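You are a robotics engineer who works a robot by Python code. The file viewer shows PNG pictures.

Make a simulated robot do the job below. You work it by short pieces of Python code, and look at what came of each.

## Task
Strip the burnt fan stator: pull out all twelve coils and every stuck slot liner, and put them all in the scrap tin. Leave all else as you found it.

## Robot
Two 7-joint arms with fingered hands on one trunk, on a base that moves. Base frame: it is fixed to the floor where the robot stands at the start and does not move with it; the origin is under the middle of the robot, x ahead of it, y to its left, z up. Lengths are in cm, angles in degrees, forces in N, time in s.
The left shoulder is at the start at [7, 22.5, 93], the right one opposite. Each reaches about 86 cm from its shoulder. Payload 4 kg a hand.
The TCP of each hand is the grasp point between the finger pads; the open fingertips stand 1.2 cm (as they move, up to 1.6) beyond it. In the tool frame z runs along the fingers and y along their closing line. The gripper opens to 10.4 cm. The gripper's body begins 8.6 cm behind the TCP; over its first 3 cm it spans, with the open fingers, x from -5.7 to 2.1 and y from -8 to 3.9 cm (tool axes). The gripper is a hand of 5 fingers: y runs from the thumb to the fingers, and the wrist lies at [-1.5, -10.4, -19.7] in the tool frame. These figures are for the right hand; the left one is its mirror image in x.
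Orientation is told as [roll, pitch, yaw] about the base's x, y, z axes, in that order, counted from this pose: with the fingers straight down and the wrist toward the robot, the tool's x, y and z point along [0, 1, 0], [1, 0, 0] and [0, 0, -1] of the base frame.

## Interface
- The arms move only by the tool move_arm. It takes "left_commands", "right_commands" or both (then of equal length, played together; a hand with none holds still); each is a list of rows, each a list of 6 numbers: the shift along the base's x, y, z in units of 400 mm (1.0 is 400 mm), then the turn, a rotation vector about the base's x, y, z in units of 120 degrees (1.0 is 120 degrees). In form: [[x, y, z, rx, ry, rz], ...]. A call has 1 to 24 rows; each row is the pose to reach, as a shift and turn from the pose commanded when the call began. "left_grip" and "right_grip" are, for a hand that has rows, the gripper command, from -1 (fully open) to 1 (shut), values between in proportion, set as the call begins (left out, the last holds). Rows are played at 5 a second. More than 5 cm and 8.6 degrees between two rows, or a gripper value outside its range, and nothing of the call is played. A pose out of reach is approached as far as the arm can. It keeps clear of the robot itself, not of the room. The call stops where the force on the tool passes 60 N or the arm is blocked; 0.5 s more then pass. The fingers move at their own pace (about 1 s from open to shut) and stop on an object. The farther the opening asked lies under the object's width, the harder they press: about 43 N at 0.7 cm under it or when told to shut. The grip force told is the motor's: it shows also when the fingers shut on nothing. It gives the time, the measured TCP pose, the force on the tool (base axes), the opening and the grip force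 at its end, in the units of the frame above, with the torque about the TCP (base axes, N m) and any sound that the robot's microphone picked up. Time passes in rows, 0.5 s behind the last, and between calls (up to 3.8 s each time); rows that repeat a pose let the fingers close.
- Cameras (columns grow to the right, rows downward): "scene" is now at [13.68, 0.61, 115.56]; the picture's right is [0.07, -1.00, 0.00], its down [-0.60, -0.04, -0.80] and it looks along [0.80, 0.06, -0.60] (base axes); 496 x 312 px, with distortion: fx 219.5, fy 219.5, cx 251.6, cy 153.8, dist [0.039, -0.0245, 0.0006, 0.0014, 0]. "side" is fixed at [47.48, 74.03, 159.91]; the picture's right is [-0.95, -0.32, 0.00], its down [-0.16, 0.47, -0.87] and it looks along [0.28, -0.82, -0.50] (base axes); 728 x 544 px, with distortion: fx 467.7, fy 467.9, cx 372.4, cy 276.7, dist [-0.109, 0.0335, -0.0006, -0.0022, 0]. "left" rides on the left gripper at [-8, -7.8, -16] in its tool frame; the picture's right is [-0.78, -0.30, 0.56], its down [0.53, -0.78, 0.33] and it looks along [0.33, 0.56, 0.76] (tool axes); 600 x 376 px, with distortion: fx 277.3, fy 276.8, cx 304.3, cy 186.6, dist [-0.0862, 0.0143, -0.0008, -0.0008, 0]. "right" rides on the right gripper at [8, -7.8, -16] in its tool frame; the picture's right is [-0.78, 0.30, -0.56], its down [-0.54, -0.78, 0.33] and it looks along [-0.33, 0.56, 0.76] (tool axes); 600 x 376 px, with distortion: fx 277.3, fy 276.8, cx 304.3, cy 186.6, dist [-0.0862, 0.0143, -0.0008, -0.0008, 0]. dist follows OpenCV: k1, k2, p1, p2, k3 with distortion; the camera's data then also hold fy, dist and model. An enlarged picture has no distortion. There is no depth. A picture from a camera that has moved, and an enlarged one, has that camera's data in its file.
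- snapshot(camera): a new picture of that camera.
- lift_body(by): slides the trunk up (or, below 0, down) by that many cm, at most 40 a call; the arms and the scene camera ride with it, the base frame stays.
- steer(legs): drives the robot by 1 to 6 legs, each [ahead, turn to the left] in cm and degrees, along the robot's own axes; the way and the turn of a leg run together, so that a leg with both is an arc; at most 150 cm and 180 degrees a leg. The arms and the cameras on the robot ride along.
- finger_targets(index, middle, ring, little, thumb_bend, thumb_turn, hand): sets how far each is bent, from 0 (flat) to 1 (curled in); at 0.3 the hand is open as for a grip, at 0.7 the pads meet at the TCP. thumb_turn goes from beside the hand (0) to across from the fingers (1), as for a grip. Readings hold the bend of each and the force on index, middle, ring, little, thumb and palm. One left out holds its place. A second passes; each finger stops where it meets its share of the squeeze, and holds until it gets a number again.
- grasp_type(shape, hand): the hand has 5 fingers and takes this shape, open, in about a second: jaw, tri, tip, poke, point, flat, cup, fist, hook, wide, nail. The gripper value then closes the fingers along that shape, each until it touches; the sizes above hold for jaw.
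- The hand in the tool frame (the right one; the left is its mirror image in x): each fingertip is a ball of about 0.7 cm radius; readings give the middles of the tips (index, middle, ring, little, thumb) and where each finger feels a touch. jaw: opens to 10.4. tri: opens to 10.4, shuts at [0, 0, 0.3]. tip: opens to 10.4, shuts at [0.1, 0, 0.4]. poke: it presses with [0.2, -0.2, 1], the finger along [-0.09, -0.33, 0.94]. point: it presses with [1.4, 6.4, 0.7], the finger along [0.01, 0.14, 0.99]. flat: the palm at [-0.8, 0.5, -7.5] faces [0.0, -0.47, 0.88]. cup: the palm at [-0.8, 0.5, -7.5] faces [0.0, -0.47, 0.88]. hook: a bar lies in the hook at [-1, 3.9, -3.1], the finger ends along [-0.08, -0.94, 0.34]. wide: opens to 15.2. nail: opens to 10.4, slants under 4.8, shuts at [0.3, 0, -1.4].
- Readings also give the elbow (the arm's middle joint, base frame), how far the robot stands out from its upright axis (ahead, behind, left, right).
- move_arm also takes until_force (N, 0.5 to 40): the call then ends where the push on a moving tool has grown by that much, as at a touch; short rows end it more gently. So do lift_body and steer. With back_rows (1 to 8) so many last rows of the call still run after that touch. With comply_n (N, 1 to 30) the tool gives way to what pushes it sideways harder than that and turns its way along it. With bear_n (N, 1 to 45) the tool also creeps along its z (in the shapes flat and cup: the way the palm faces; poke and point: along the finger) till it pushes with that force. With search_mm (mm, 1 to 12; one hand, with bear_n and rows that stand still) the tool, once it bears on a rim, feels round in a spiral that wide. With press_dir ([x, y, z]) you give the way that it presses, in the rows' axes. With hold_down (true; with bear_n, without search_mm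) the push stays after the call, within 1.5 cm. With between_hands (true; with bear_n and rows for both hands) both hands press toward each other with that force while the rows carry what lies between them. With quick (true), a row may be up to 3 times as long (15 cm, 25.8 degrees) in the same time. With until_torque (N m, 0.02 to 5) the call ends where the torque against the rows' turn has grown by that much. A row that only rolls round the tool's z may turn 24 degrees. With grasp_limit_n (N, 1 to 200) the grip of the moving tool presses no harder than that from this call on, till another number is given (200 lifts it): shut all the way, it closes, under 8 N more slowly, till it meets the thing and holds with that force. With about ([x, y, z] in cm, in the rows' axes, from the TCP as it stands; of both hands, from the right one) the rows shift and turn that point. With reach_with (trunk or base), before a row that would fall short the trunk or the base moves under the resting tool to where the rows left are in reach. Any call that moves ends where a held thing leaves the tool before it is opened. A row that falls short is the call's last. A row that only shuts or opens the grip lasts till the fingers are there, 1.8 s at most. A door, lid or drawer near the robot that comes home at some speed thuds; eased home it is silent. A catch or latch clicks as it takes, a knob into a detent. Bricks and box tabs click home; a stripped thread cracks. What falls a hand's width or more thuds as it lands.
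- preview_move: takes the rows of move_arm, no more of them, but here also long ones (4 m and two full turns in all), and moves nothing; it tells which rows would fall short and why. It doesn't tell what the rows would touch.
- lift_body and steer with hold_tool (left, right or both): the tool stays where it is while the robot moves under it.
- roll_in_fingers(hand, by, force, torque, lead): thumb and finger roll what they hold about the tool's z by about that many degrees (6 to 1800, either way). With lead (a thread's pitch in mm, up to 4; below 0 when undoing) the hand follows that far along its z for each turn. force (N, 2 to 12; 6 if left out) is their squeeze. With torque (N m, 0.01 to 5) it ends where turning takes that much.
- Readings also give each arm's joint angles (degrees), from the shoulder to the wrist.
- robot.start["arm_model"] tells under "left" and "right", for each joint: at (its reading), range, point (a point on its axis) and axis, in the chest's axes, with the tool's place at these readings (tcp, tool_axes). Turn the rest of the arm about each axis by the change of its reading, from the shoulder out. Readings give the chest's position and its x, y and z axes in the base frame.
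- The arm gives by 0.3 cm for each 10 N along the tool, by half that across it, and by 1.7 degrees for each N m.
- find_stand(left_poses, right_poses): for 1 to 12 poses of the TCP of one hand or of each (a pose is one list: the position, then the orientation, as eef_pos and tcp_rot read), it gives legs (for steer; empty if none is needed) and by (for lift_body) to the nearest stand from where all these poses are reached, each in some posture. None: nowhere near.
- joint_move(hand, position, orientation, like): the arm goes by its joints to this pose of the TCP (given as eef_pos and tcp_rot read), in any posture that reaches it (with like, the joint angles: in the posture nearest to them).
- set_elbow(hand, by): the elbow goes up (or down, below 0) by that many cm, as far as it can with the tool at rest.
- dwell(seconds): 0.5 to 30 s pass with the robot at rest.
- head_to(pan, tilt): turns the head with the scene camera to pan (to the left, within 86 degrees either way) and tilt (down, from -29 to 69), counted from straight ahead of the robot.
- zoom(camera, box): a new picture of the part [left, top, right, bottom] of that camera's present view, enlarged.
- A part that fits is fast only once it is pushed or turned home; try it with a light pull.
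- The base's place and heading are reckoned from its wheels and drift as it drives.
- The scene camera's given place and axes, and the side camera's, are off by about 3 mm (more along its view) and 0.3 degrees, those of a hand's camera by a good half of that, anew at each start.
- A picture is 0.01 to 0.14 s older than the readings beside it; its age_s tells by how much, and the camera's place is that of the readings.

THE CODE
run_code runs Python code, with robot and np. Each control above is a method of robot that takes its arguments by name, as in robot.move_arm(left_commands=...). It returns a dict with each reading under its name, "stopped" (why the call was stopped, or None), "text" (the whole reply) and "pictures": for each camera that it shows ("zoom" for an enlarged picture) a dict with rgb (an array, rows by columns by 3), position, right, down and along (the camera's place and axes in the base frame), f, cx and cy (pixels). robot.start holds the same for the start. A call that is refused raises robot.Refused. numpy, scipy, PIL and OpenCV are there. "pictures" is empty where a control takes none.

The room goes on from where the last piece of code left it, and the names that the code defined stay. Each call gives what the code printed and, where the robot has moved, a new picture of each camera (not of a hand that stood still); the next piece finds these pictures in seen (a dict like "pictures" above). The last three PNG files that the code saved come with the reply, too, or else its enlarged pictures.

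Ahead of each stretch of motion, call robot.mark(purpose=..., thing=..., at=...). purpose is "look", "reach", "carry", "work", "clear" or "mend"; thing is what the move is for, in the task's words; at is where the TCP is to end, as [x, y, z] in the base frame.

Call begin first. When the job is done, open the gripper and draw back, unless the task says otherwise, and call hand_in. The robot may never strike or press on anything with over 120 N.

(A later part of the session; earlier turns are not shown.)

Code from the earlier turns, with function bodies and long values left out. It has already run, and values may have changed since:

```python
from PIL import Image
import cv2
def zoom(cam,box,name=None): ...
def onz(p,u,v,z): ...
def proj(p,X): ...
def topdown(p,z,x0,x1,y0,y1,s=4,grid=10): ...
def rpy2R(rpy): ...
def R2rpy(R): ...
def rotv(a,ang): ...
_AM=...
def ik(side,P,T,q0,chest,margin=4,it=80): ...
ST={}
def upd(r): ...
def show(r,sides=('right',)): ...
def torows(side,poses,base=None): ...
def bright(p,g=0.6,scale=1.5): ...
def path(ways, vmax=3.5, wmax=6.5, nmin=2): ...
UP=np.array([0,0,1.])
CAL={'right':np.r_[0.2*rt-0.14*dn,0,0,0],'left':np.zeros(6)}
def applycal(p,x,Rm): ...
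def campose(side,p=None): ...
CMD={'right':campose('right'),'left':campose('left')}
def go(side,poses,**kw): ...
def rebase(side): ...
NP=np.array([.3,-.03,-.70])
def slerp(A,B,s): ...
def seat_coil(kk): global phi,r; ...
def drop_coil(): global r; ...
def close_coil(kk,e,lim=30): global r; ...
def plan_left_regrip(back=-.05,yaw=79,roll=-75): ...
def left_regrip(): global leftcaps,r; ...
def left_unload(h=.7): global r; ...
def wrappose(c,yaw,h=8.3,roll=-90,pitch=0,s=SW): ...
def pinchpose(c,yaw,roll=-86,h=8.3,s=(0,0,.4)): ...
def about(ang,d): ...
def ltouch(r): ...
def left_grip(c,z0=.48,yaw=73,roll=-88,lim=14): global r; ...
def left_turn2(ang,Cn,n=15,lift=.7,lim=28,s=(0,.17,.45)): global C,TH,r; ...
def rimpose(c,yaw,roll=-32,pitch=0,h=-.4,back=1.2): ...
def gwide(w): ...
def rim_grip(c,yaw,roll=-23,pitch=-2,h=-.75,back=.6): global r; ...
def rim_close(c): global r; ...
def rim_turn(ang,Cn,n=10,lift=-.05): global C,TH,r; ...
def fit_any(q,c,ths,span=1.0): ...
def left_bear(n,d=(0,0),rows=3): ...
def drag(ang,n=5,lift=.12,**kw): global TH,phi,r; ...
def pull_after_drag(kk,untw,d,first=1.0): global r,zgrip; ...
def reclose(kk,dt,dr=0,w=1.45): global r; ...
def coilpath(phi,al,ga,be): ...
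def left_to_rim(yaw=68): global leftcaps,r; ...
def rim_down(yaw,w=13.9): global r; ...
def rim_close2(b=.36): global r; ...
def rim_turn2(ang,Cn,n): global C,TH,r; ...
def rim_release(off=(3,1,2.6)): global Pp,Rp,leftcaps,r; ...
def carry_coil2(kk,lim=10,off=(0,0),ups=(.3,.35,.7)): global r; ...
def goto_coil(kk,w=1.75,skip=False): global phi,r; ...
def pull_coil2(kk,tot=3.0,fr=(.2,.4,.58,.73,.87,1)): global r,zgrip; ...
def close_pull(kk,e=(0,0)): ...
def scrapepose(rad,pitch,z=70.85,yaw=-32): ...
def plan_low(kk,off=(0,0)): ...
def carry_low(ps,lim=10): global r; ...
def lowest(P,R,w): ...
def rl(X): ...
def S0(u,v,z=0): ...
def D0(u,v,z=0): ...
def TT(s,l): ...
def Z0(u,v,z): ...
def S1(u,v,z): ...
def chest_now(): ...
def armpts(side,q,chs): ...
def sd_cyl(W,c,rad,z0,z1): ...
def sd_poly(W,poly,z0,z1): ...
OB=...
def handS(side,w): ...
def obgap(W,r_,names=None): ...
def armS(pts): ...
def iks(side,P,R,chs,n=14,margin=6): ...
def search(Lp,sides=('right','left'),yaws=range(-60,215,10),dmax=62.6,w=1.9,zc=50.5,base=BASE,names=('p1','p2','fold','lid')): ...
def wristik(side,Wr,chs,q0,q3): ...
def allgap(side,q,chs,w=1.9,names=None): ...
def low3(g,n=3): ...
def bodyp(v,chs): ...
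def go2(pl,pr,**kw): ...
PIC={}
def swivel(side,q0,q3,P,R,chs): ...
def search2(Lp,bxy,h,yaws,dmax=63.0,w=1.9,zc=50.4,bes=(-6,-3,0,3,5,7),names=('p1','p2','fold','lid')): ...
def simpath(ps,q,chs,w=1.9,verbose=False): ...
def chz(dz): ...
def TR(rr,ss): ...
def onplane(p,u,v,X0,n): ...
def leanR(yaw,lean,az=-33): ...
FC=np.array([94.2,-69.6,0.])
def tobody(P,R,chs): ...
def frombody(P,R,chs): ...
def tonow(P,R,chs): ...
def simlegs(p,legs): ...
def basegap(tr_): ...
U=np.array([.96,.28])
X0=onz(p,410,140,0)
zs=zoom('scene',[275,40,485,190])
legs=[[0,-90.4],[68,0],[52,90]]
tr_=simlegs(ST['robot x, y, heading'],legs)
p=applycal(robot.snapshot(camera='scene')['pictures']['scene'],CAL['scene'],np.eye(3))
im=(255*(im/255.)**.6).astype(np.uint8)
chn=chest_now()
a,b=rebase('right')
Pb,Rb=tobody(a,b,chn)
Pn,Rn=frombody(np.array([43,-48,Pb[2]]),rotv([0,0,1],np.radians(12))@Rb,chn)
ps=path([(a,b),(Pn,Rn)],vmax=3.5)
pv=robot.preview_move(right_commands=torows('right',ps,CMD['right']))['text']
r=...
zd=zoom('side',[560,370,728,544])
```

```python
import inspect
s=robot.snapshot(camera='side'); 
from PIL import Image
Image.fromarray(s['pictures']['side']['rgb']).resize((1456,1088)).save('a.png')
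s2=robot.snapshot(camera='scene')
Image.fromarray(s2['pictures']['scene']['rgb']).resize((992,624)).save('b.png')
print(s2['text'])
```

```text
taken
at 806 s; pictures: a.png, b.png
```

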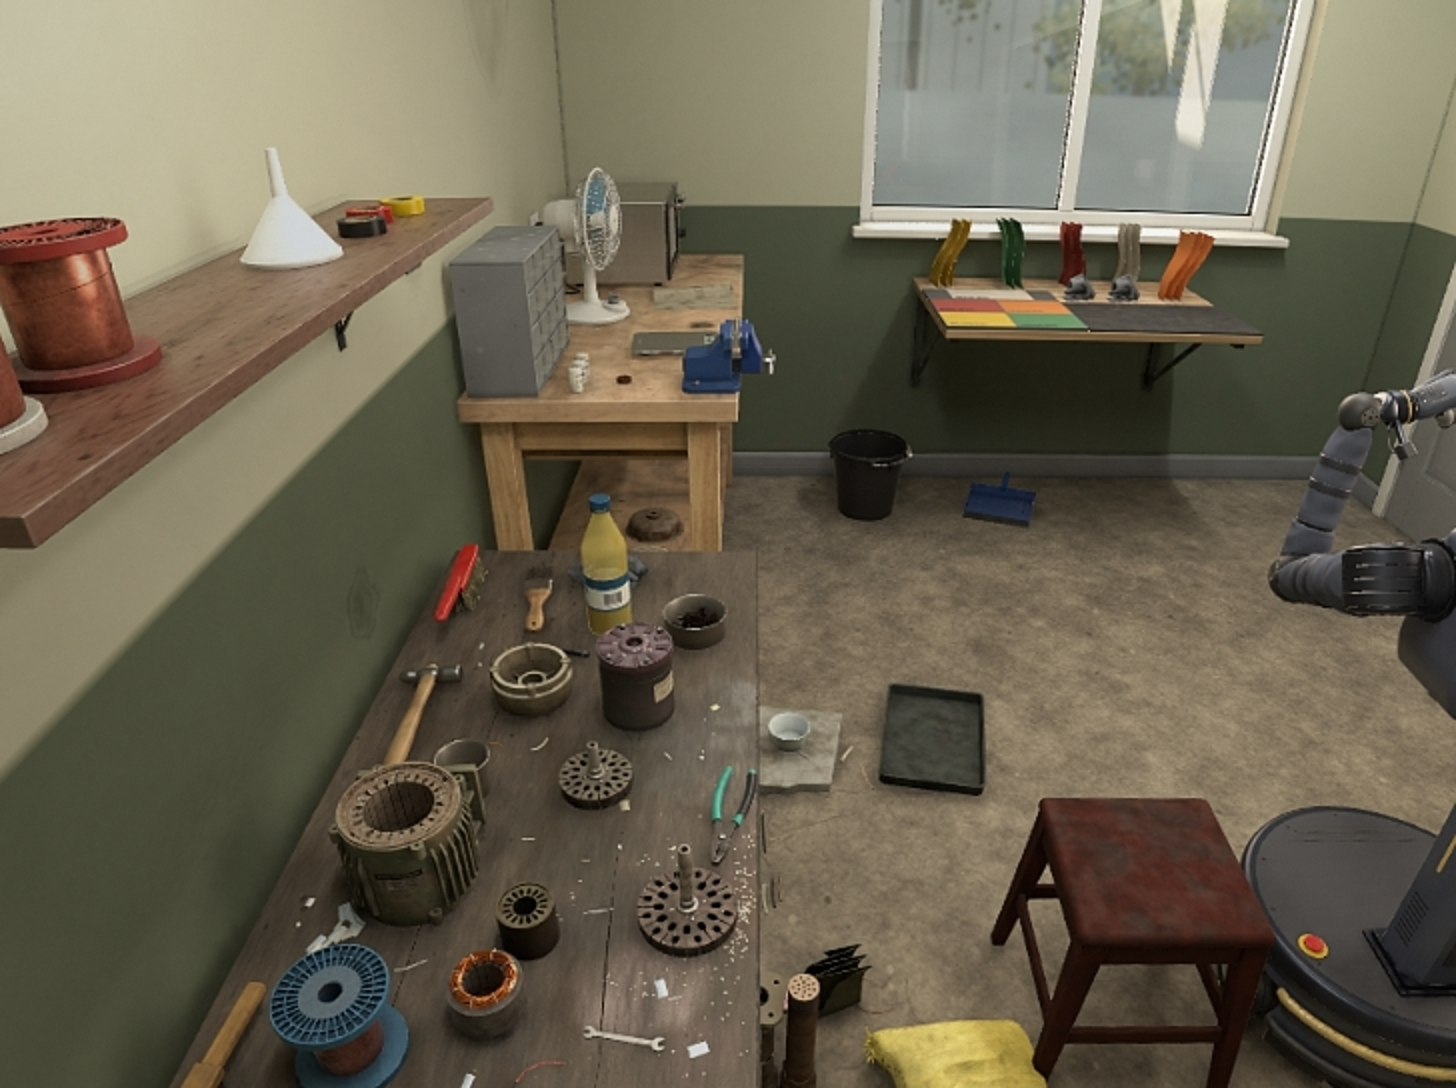

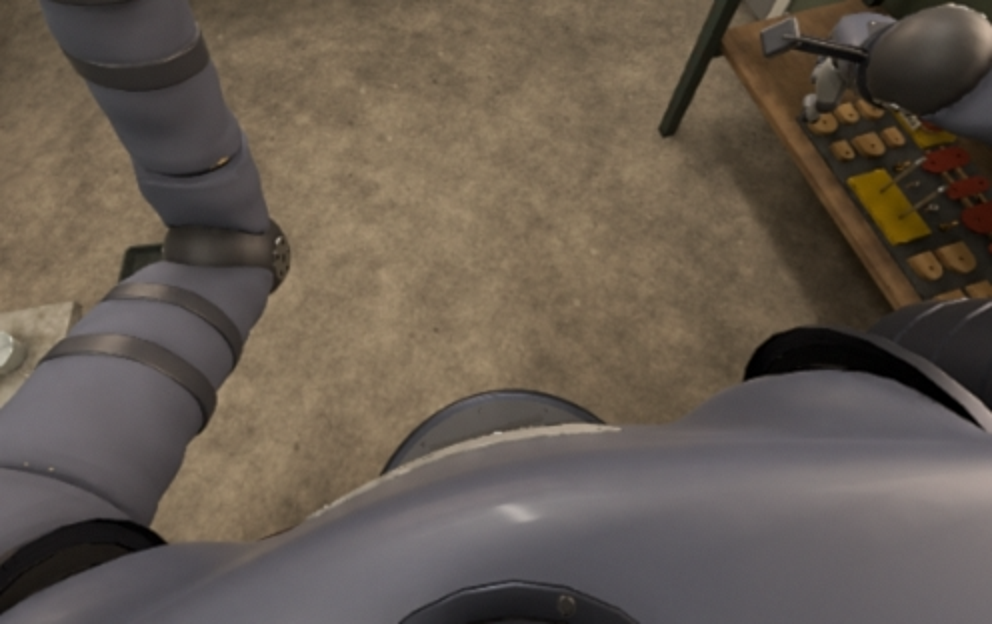

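```python
zd=zoom('side',[560,370,728,544])
im=bright(zd,scale=1.6); im.save('a.png'); print(im.size, zd['rgb'].shape)
pts=[(625,211),(745,187),(905,220),(569,287),(597,404),(717,541),(909,659),(1117,709)]
for z in (24,25,26):
    W=np.array([onz(zd,u/1.6,v/1.6,z) for u,v in pts])
    A=np.c_[2*W[:,:2],np.ones(len(W))];b=(W[:,:2]**2).sum(1);c=np.linalg.lstsq(A,b,rcond=None)[0]
    rr=np.sqrt(c[2]+c[0]**2+c[1]**2)
    print(z,c[:2],rr,(np.linalg.norm(W[:,:2]-c[:2],axis=1)-rr).round(2), np.degrees(np.arctan2(W[:,1]-c[1],W[:,0]-c[0])).round(1))
    a,b_=onz(zd,620/1.6,241/1.6,z),onz(zd,955/1.6,254/1.6,z); print(np.degrees(np.arctan2(*(b_-a)[1::-1])))
print({k:v for k,v in ST.items() if 'base' in k or 'chest' in k or 'stand' in k})
print(OB.keys())
```

```text
(1164, 868) (543, 728, 3)
24 [-31.29621021 -65.454875  ] 23.440933359118393 [-0.04  0.07 -0.02 -0.01 -0.   -0.02  0.08 -0.05] [ -43.7  -73.9 -103.9  -13.6   16.1   46.1   76.1  106.5]
-164.22567610575393
25 [-30.7165898  -64.42864532] 23.26845941783922 [-0.04  0.07 -0.02 -0.01 -0.   -0.02  0.08 -0.05] [ -43.7  -73.9 -103.9  -13.6   16.1   46.1   76.1  106.5]
-164.22567610575396
26 [-30.13696939 -63.40241565] 23.095985476559783 [-0.04  0.07 -0.02 -0.01 -0.   -0.02  0.08 -0.05] [ -43.7  -73.9 -103.9  -13.6   16.1   46.1   76.1  106.5]
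-164.22567610575393
{'stands out': [47.7, 27.0, 30.8, 62.4], 'chest position': [-28.54, -62.7, 90.41], 'chest axes': [[0.3014, -0.9535, -0.0001], [0.9535, 0.3014, 0.0002], [-0.0002, -0.0002, 1.0]]}
dict_keys(['p2', 'p1', 'fold', 'lid', 'table', 'sack', 'crate', 'stool', 'leg', 'slab', 'rack', 'tleg', 'tray', 'cup'])
at 806 s; pictures: a.png
```

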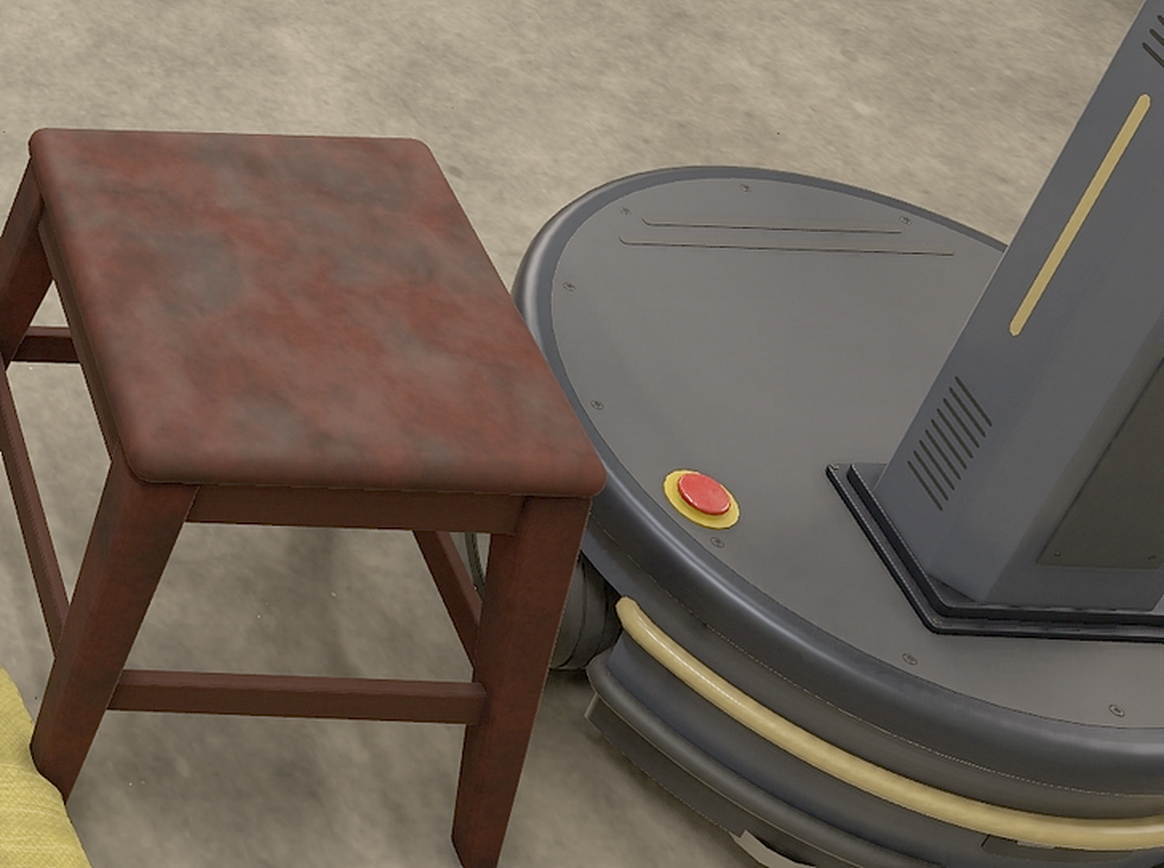

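```python
zs=zoom('scene',[185,180,315,245])
im=bright(zs,scale=2); im.save('a.png'); print(im.size, zs['rgb'].shape)
p0=robot.start['pictures']['side']
Image.fromarray(p0['rgb']).resize((1456,1088)).save('b.png')
```

```text
(992, 624) (312, 496, 3)
at 806 s; pictures: a.png, b.png
```

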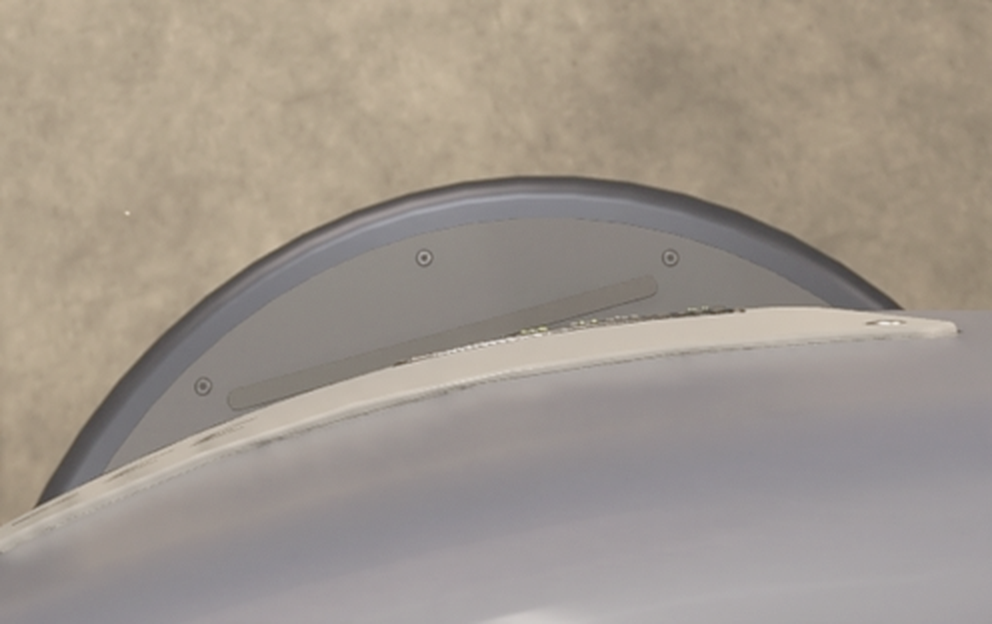

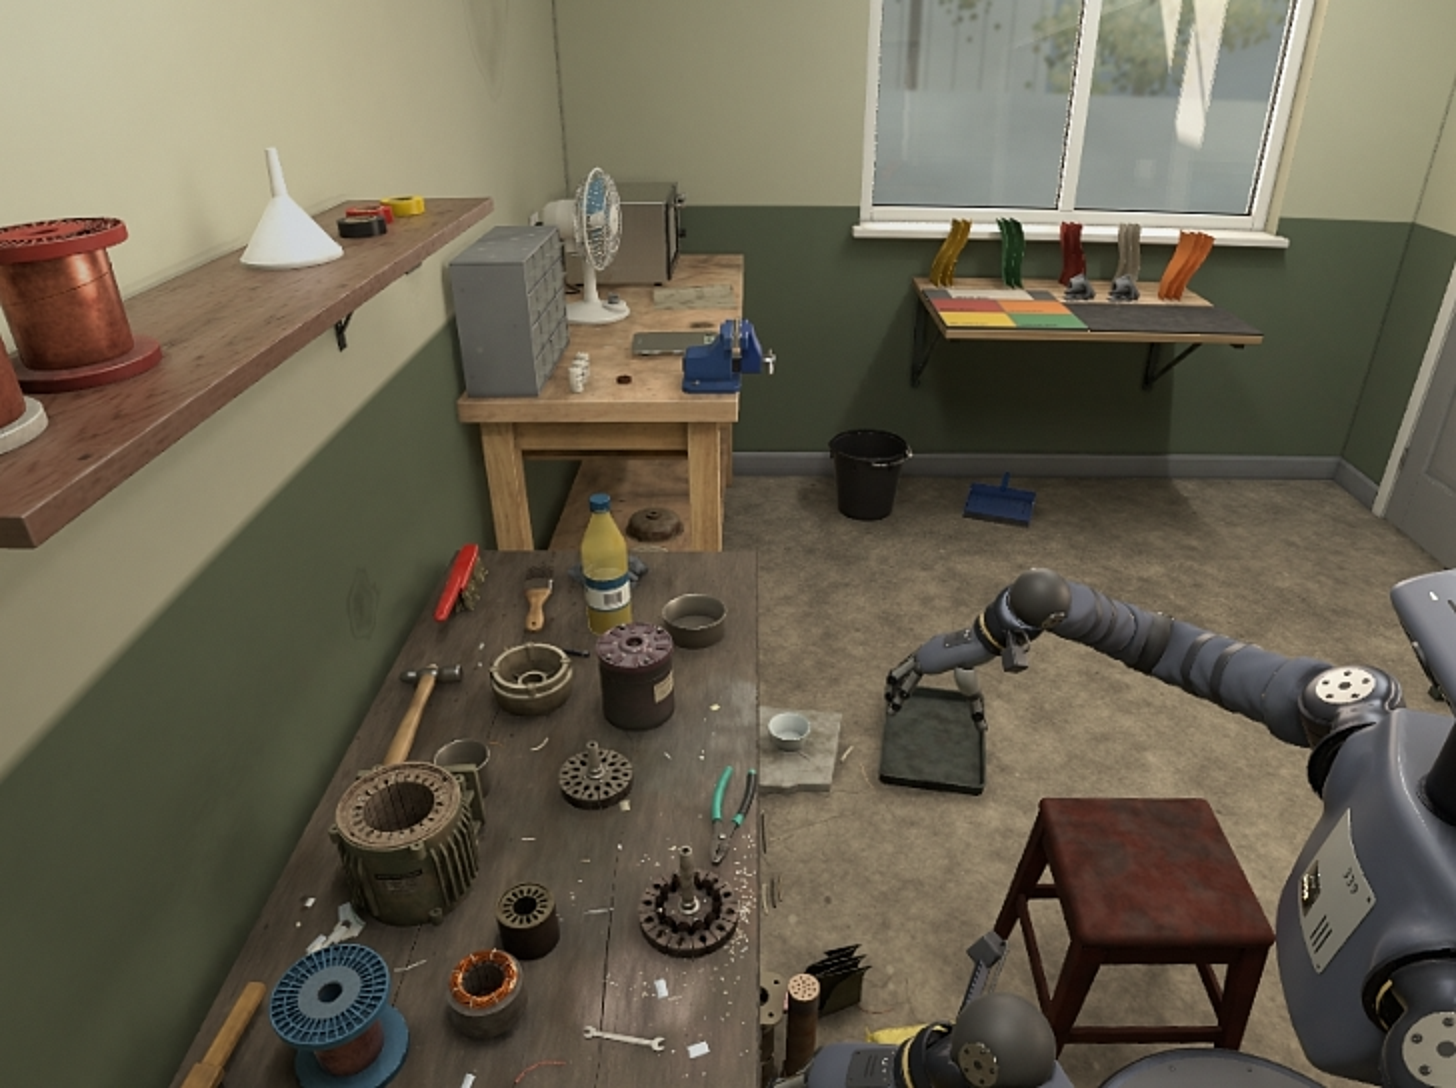

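```python
for z in (23,24,25,26,27,28,29,30):
    W=np.array([onz(zs,u/2,v/2,z) for u,v in [(203,386),(424,258),(670,258)]])
    ch=np.linalg.norm(W[0]-W[2]); 
    print(z,round(ch,2),round(23.268-0.1725*(z-25),2),np.linalg.norm(W[:,:2]-np.array([-28.57,-62.79]),axis=1).round(2), np.degrees(np.arctan2(W[:,1]+62.79,W[:,0]+28.57)).round(1))
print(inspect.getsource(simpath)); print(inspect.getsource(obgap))
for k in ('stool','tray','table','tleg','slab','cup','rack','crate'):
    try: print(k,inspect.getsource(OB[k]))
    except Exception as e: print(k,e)
```

```text
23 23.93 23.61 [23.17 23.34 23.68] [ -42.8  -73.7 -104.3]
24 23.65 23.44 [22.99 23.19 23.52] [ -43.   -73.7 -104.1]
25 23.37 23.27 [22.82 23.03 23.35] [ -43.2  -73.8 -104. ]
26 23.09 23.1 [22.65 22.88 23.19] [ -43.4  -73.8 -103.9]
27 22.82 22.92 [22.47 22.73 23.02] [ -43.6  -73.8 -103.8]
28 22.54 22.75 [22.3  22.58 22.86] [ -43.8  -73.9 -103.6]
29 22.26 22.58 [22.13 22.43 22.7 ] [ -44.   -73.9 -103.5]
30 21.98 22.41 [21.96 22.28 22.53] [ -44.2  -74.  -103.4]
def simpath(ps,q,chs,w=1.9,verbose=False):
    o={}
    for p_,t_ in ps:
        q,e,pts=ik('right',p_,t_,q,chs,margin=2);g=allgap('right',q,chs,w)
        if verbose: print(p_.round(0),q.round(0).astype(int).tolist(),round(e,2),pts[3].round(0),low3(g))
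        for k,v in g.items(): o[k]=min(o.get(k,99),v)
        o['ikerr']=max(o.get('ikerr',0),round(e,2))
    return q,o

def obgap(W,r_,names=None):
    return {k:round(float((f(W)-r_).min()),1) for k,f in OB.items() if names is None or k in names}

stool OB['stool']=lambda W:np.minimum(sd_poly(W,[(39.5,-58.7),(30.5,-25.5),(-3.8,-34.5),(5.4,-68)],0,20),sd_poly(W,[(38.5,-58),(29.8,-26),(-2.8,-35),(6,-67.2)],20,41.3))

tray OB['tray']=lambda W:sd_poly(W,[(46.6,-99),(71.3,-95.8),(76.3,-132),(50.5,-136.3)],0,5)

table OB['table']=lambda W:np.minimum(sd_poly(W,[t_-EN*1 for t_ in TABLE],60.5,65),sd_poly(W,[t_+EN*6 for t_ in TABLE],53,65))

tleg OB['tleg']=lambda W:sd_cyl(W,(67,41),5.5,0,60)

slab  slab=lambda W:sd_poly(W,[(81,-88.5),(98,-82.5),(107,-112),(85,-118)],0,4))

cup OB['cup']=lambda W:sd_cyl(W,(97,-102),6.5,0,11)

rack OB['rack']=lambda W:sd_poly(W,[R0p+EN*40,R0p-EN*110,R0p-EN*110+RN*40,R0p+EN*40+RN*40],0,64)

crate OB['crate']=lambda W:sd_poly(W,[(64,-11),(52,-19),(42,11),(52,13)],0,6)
at 806 s; pictures: none, as the robot has not moved
```

```python
TP=(-30.1,-63.4,-73.9)
legs=[[12.5,0],[51.5,89.3]]
tr_=simlegs(TP,legs);print(tr_[-1],basegap(tr_))
robot.mark(purpose='mend',thing='coil',at=[72,-131,68])
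r=upd(robot.steer(legs=legs)); print(r['text'][:1500])
zd=zoom('side',[500,300,728,480]); bright(zd,scale=1.6).save('a.png')
```

```text
[ 13.89838528 -98.10872326  15.4       ] {'stool': 4.3, 'rack': 65.0, 'tray': 5.7, 'crate': 60.8}
t: 811.5
left_eef_pos: [60.22, -94.12, 104.54]
left_tcp_rot: [42.1, -59.6, -107.9]
left_wrist_force: [0.3, -0.1, -1.0]
left_ft_torque: [0.02, 0.0, 0.0]
left_grip_width: 0.0
left_grip_force: 0.1
left_shape: poke
left_bend: [0.71, 0.93, 0.95, 0.96, 1.0, 1.0]
left_finger forces: [0.0, 0.1, 0.1, 0.0, 0.0, 0.0]
left_fingertips: [[-0.27, 0.02, 0.3], [0.87, -0.39, -4.72], [2.52, -0.73, -5.53], [3.77, -0.79, -6.15], [-0.61, -0.29, -4.04]]
left_joint angles: [56.1, -7.5, -15.8, 112.0, -98.9, 66.2, 149.0]
left_elbow: [45.86, -68.36, 73.83]
right_eef_pos: [72.56, -128.49, 67.84]
right_tcp_rot: [-3.9, -14.0, -18.4]
right_wrist_force: [0.7, -0.7, 0.3]
right_ft_torque: [-0.01, 0.0, -0.01]
right_grip_width: 1.86
right_grip_force: 0.0
right_shape: nail
right_bend: [0.72, 0.93, 0.95, 0.96, 0.5, 1.0]
right_finger forces: [0.0, 0.1, 0.0, 0.0, 0.0, 0.0]
right_fingertips: [[0.27, 1.77, -1.38], [-0.89, -0.38, -4.76], [-2.54, -0.71, -5.57], [-3.65, -0.81, -6.17], [0.26, -1.71, -1.54]]
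right_joint angles: [109.7, 98.7, -121.1, 132.2, -151.3, 73.8, -99.5]
right_elbow: [38.08, -147.16, 88.43]
trunk travel left (down, up): [-40.1, 53.9]
robot x, y, heading: [17.44, -95.46, 17.4]
stands out: [47.7, 27.0, 30.8, 62.4]
chest position: [17.45, -95.37, 90.57]
chest axes: [[0.955, 0.2966, -0.0002], [-0.2966, 0.955, 0.0002], [0.0002, -0.0001, 1.0]]
head pan, tilt: [-15.0, 68.7]
stops so far: 4
cut short: leg 2
at 811 s; pictures: scene, right, left, side, a.png
```

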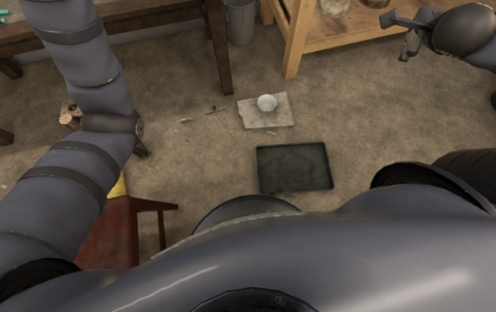

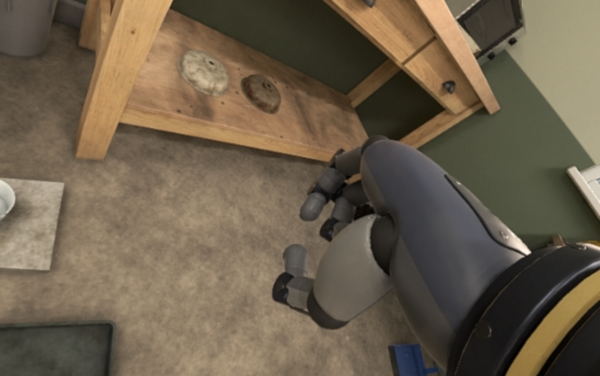

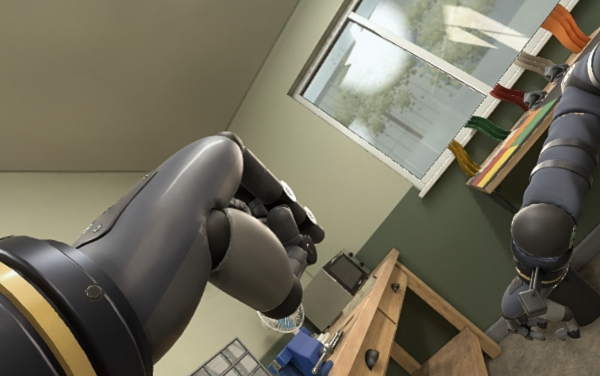

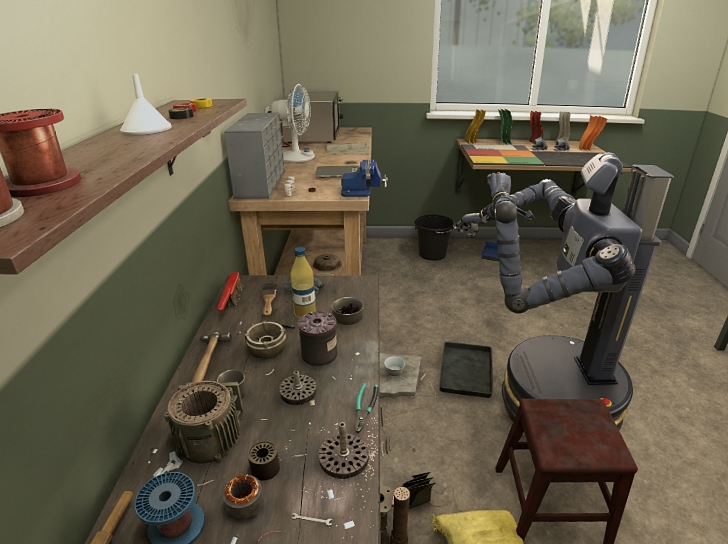

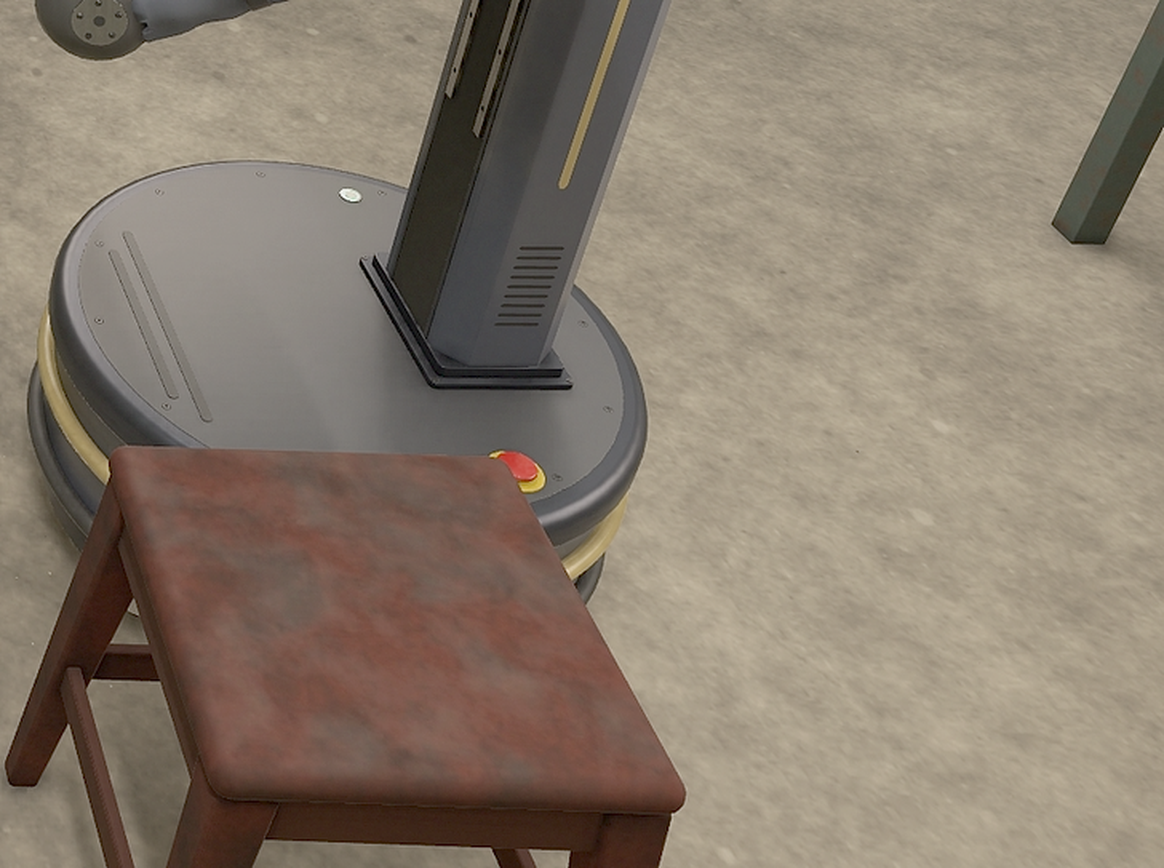

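```python
print(r['stopped'], r.get('cut short'), r['text'][-400:])
def basefit(zd,pts,sc=1.6,z=26):
    W=np.array([onz(zd,u/sc,v/sc,z) for u,v in pts])
    A=np.c_[2*W[:,:2],np.ones(len(W))];b=(W[:,:2]**2).sum(1);c=np.linalg.lstsq(A,b,rcond=None)[0]
    rr=np.sqrt(c[2]+c[0]**2+c[1]**2)
    print(z,c[:2],rr,(np.linalg.norm(W[:,:2]-c[:2],axis=1)-rr).round(2), np.degrees(np.arctan2(W[:,1]-c[1],W[:,0]-c[0])).round(1))
basefit(zd,[(99,321),(99,243),(159,191),(261,174),(382,192),(166,406),(583,323),(608,408),(557,477)])
zc=zoom('scene',[170,75,260,135]); bright(zc,scale=2).save('a.png')
zc2=zoom('scene',[60,0,340,176]); bright(zc2,scale=2).save('b.png')
print(proj(zc,[FC])*2)
```

```text
None leg 2 109.7, 98.7, -121.1, 132.2, -151.3, 73.8, -99.5]
right_elbow: [38.08, -147.16, 88.43]
trunk travel left (down, up): [-40.1, 53.9]
robot x, y, heading: [17.44, -95.46, 17.4]
stands out: [47.7, 27.0, 30.8, 62.4]
chest position: [17.45, -95.37, 90.57]
chest axes: [[0.955, 0.2966, -0.0002], [-0.2966, 0.955, 0.0002], [0.0002, -0.0001, 1.0]]
head pan, tilt: [-15.0, 68.7]
stops so far: 4
cut short: leg 2
26 [ 14.85435608 -97.28659384] 23.13896799916895 [ 0.   -0.01  0.   -0.09  0.09  0.04  0.01 -0.03 -0.02] [  18.5  -11.7  -41.9  -72.  -101.9   48.2 -161.8  168.4  138.2]
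[[486.31963321 401.07319842]]
at 811 s; pictures: a.png, b.png
```

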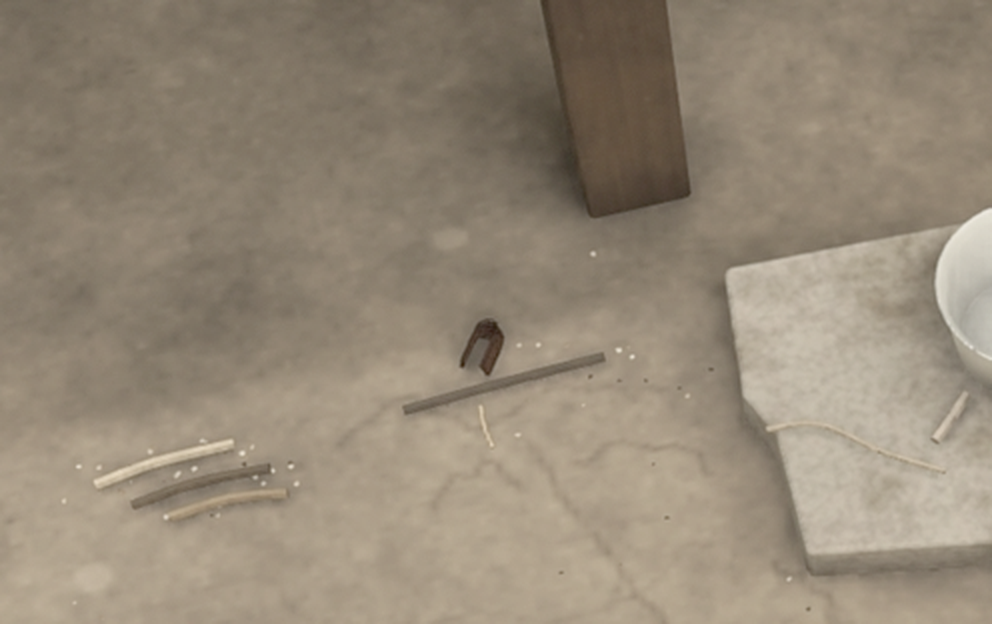

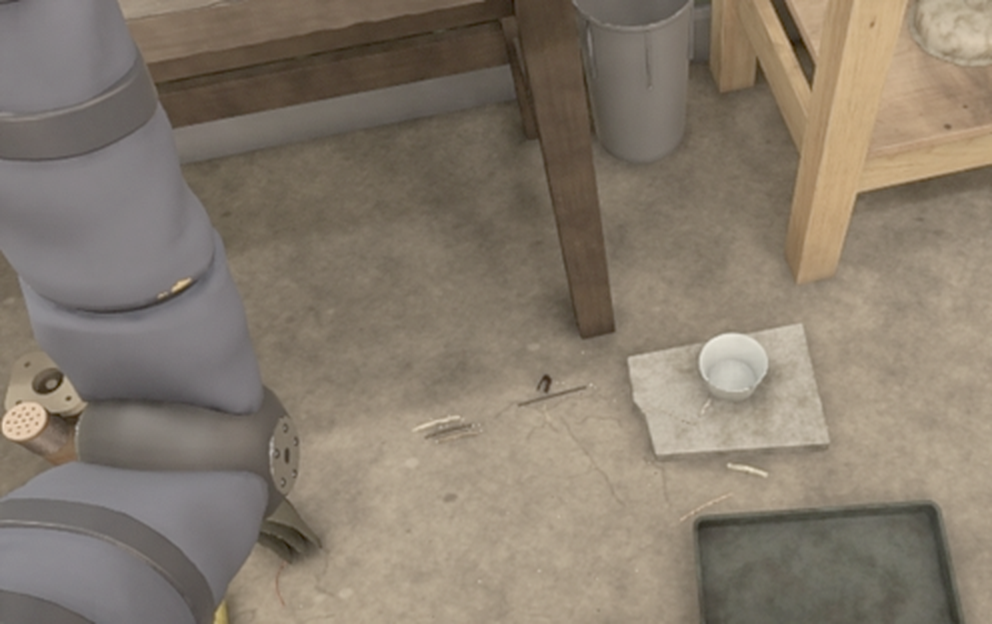

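```python
TP=(14.85,-97.29,18.2); OD=(17.44,-95.46,17.4)
def o2t(X,TP_=None,OD_=None):
    TP_=TP_ or TP;OD_=OD_ or OD
    Rm=rotv([0,0,1],np.radians(TP_[2]-OD_[2]));return np.array([TP_[0],TP_[1],0])+Rm@(np.array(X,float)-np.array([OD_[0],OD_[1],0]))
def t2o(X,TP_=None,OD_=None):
    TP_=TP_ or TP;OD_=OD_ or OD
    Rm=rotv([0,0,1],np.radians(OD_[2]-TP_[2]));return np.array([OD_[0],OD_[1],0])+Rm@(np.array(X,float)-np.array([TP_[0],TP_[1],0]))
for nm,u,v,z in [('arch',488,322,.6),('legL',463,366,.2),('legR',487,374,.2),('mid',482,346,.4),('leg1',592,217,0),('leg2',690,195,0),('slab',727,270,3)]:
    X=onz(zc,u/2,v/2,z);print(nm,X.round(1),o2t(X).round(1))
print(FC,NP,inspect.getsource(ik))
Rg=rpy2R([-8,-3,70]);Pg=FC+0.05*UP-Rg@NP
q0=np.array(ST['right_joint angles'])
for adv in (0,1):
  for hd in (90,95,100):
    c=np.array([TP[0]+adv*.95,TP[1]+adv*.31,50.6]);chs=(c,hd)
    Ppre_l=np.array([76,-61,28.]);Rpre=rpy2R([-4,-14,52])
    ps=[(Ppre_l*(1-s)+Pg*s,slerp(Rpre,Rg,s)) for s in np.linspace(0,1,12)]
    q,o=simpath(ps,q0,chs,w=3)
    gl=allgap('left',np.array(ST['left_joint angles']),chs)
    print(adv,hd,q.round(0),{k:v for k,v in o.items() if v<12},'left',{k:v for k,v in gl.items() if v<15})
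```

```text
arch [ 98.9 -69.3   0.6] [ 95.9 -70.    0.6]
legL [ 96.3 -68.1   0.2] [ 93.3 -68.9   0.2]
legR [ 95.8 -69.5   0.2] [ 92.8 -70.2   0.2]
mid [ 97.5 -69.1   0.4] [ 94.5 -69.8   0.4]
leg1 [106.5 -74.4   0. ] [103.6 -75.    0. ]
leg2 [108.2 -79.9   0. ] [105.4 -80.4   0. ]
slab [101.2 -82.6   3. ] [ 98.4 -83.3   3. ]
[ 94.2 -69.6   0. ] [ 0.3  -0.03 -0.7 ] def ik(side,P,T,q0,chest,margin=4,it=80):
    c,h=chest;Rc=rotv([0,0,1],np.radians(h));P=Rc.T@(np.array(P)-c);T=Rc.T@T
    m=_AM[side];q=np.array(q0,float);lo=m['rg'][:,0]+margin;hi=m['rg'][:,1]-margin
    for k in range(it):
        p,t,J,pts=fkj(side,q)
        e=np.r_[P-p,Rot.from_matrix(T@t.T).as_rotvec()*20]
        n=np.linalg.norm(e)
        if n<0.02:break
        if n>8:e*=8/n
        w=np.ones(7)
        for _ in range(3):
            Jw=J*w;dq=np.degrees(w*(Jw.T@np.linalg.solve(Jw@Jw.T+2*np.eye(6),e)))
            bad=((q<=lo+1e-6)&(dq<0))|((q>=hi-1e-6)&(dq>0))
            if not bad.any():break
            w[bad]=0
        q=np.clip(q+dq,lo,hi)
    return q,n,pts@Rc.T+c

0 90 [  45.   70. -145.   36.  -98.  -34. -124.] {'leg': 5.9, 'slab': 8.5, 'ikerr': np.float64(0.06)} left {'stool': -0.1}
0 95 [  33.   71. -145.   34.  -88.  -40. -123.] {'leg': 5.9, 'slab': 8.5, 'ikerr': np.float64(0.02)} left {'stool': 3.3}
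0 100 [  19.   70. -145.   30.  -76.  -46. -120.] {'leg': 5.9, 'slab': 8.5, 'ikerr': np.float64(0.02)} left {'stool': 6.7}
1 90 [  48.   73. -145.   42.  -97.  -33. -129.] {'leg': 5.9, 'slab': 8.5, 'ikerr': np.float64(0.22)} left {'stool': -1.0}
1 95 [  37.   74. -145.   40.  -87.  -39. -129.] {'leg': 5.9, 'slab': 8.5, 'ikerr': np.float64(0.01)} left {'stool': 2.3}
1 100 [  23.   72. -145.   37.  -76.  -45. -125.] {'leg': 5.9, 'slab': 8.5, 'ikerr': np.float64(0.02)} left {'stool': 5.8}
at 811 s; pictures: none, as the robot has not moved
```

```python
Pn,Rn=campose('right'); chn=chest_now()
Pb,Rb=tobody(Pn,Rn,chn);print(Pb)
for h1 in (78,82,86):
    P1,R1=frombody(Pb,Rb,(np.array([TP[0],TP[1],90.57]),h1));print(h1,P1.round(1),np.round(R2rpy(R1),1))
    q=q0.copy()
    for hd in np.linspace(h1,99,5):
        q,e,pts=ik('right',P1,R1,q,(np.array([TP[0],TP[1],90.57]),hd),margin=2)
    print(' q',q.round(0),e)
    o={}
    for dz in np.linspace(0,40,9):
        g=allgap('right',q,(np.array([TP[0],TP[1],90.57-dz]),99))
        for k,v in g.items(): o[k]=min(o.get(k,99),v)
    print(' lower',{k:v for k,v in o.items() if v<15})
    chs=(np.array([TP[0],TP[1],50.6]),99)
    ps=[((P1-40*UP)*(1-s)+Pg*s,slerp(R1,Rg,s)) for s in np.linspace(0,1,12)]
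    q,o=simpath(ps,q,chs,w=3);print(' reach',q.round(0),{k:v for k,v in o.items() if v<15})
print(_AM['right']['rg'])
```

```text
[ 42.90441003 -47.99359983 -22.74052077]
78 [ 70.7 -65.3  67.8] [ -3.9 -13.9  42.4]
 q [ 104.  141. -108.  137. -150.   68. -117.] 0.0056090490117416975
 lower {}
 reach [  22.   70. -145.   31.  -78.  -44. -120.] {'leg': 5.9, 'slab': 8.5, 'cup': 14.3, 'ikerr': np.float64(0.02)}
82 [ 68.3 -61.5  67.8] [ -3.9 -13.9  46.4]
 q [ 106.  133. -111.  137. -151.   70. -114.] 0.003497838497392059
 lower {'stool': 14.3}
 reach [  22.   70. -145.   31.  -78.  -44. -120.] {'stool': 14.3, 'leg': 5.9, 'slab': 8.5, 'cup': 14.3, 'ikerr': np.float64(0.02)}
86 [ 65.7 -57.8  67.8] [ -3.9 -13.9  50.4]
 q [ 107.  125. -114.  136. -152.   72. -111.] 0.002003553684309014
 lower {'stool': 11.2}
 reach [  22.   70. -145.   31.  -78.  -44. -120.] {'stool': 11.2, 'leg': 5.9, 'slab': 8.5, 'cup': 14.3, 'ikerr': np.float64(0.01)}
[[ -66.  170.]
 [ -23.  147.]
 [-147.  147.]
 [   2.  144.]
 [-164.  164.]
 [-115.  115.]
 [-172.  172.]]
at 811 s; pictures: none, as the robot has not moved
```

```python
robot.mark(purpose='mend',thing='coil',at=[72,-63,68])
r=upd(robot.steer(legs=[[0,63]])); print(r['stopped'],r['robot x, y, heading'])
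if r['stopped'] is None:
    r=upd(robot.steer(legs=[[0,18]],hold_tool='right')); print(r['text'])
zd=zoom('side',[500,300,728,480]); bright(zd,scale=1.6).save('a.png')
```

```text
None [17.6, -95.21, 76.9]
t: 818.1
left_eef_pos: [25.43, -53.43, 104.58]
left_tcp_rot: [41.9, -59.6, -29.9]
left_wrist_force: [0.3, -0.1, 0.4]
left_ft_torque: [0.01, 0.04, -0.04]
left_grip_width: 0.0
left_grip_force: 0.1
left_shape: poke
left_bend: [0.71, 0.93, 0.95, 0.96, 1.0, 1.0]
left_finger forces: [0.0, 0.0, 0.1, 0.0, 0.0, 0.0]
left_fingertips: [[-0.27, 0.02, 0.3], [0.87, -0.39, -4.72], [2.52, -0.73, -5.53], [3.77, -0.79, -6.15], [-0.61, -0.29, -4.04]]
left_joint angles: [56.0, -7.3, -16.0, 112.1, -99.0, 66.0, 149.1]
left_elbow: [-3.12, -62.37, 74.0]
right_eef_pos: [73.92, -64.45, 67.9]
right_tcp_rot: [-3.7, -14.2, 41.6]
right_wrist_force: [-0.2, 0.1, 0.3]
right_ft_torque: [-0.01, 0.01, -0.03]
right_grip_width: 1.86
right_grip_force: 0.0
right_shape: nail
right_bend: [0.72, 0.93, 0.95, 0.96, 0.5, 1.0]
right_finger forces: [0.1, 0.0, 0.0, 0.0, 0.0, 0.0]
right_fingertips: [[0.27, 1.77, -1.38], [-0.89, -0.38, -4.76], [-2.54, -0.71, -5.57], [-3.65, -0.81, -6.17], [0.26, -1.71, -1.54]]
right_joint angles: [104.0, 135.2, -109.8, 137.4, -151.2, 68.3, -114.3]
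right_elbow: [65.6, -105.56, 84.76]
trunk travel left (down, up): [-40.1, 53.9]
robot x, y, heading: [17.68, -95.24, 95.0]
stands out: [46.5, 27.0, 30.8, 63.0]
chest position: [17.56, -95.38, 90.62]
chest axes: [[-0.0871, 0.9962, 0.0], [-0.9962, -0.0871, 0.0002], [0.0002, 0.0, 1.0]]
head pan, tilt: [-15.0, 68.7]
stops so far: 4
at 818 s; pictures: scene, right, left, side, a.png
```

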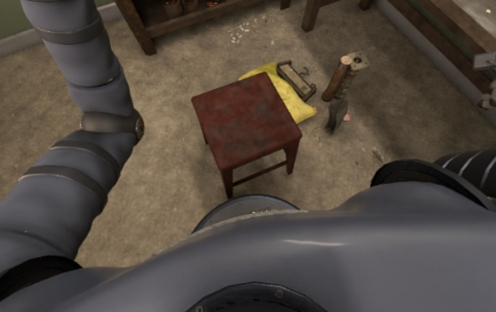

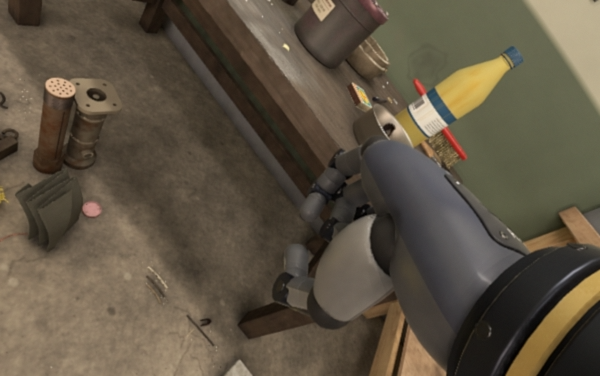

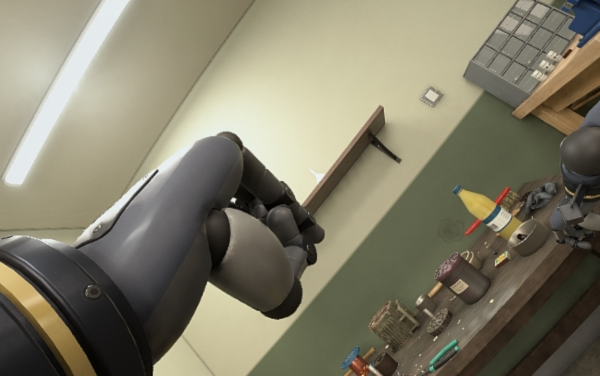

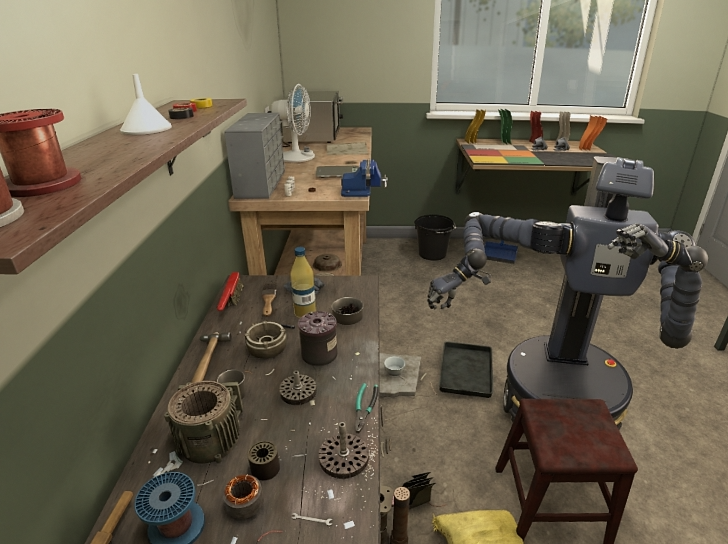

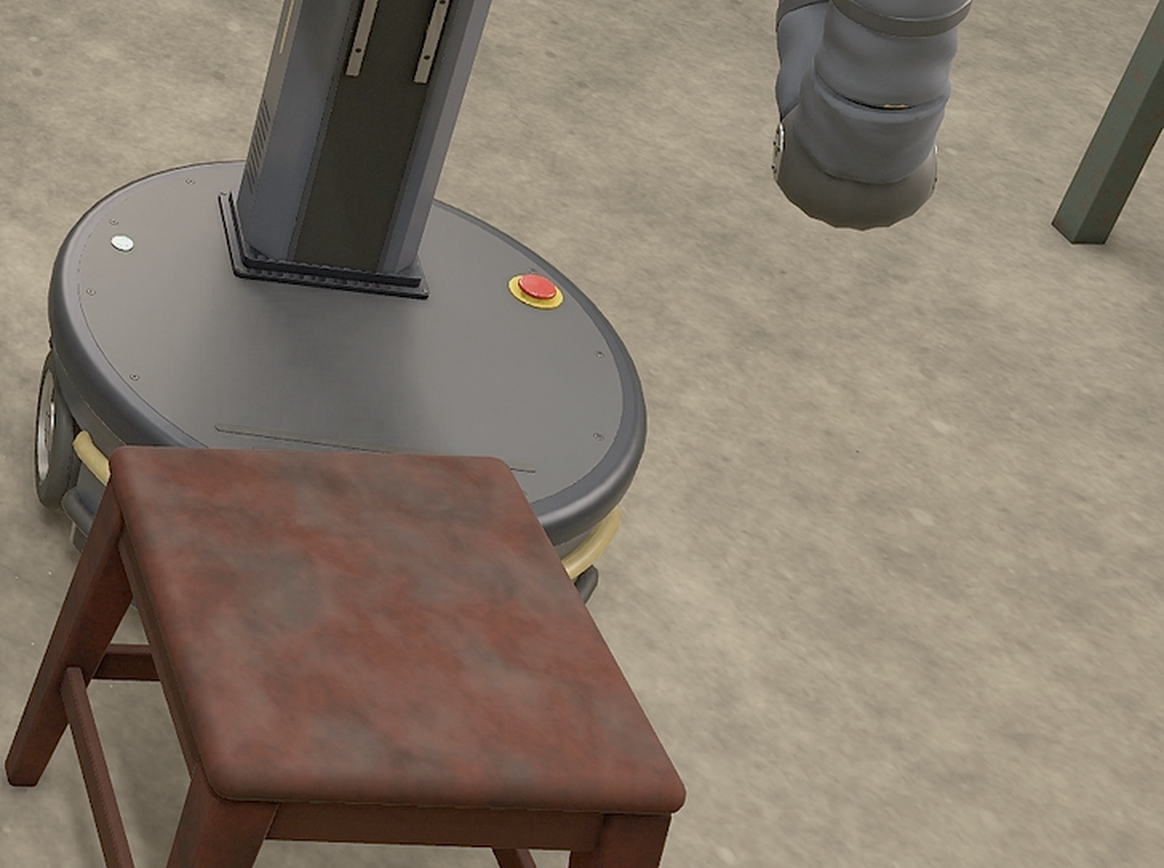

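```python
basefit(zd,[(190,182),(114,221),(91,291),(134,377),(599,354),(598,436)])
zr=zoom('right',[160,290,260,353]);a,b=campose('right');zr=applycal(zr,CAL['right'],b);bright(zr,scale=1.6).save('a.png')
print(zr['rgb'].shape)
```

```text
26 [ 14.94024739 -97.1273915 ] 23.0985931913901 [-0.03  0.04 -0.04  0.03  0.04 -0.04] [ -52.2  -22.8    7.4   37.6 -172.2  158. ]
(377, 600, 3)
at 818 s; pictures: a.png
```

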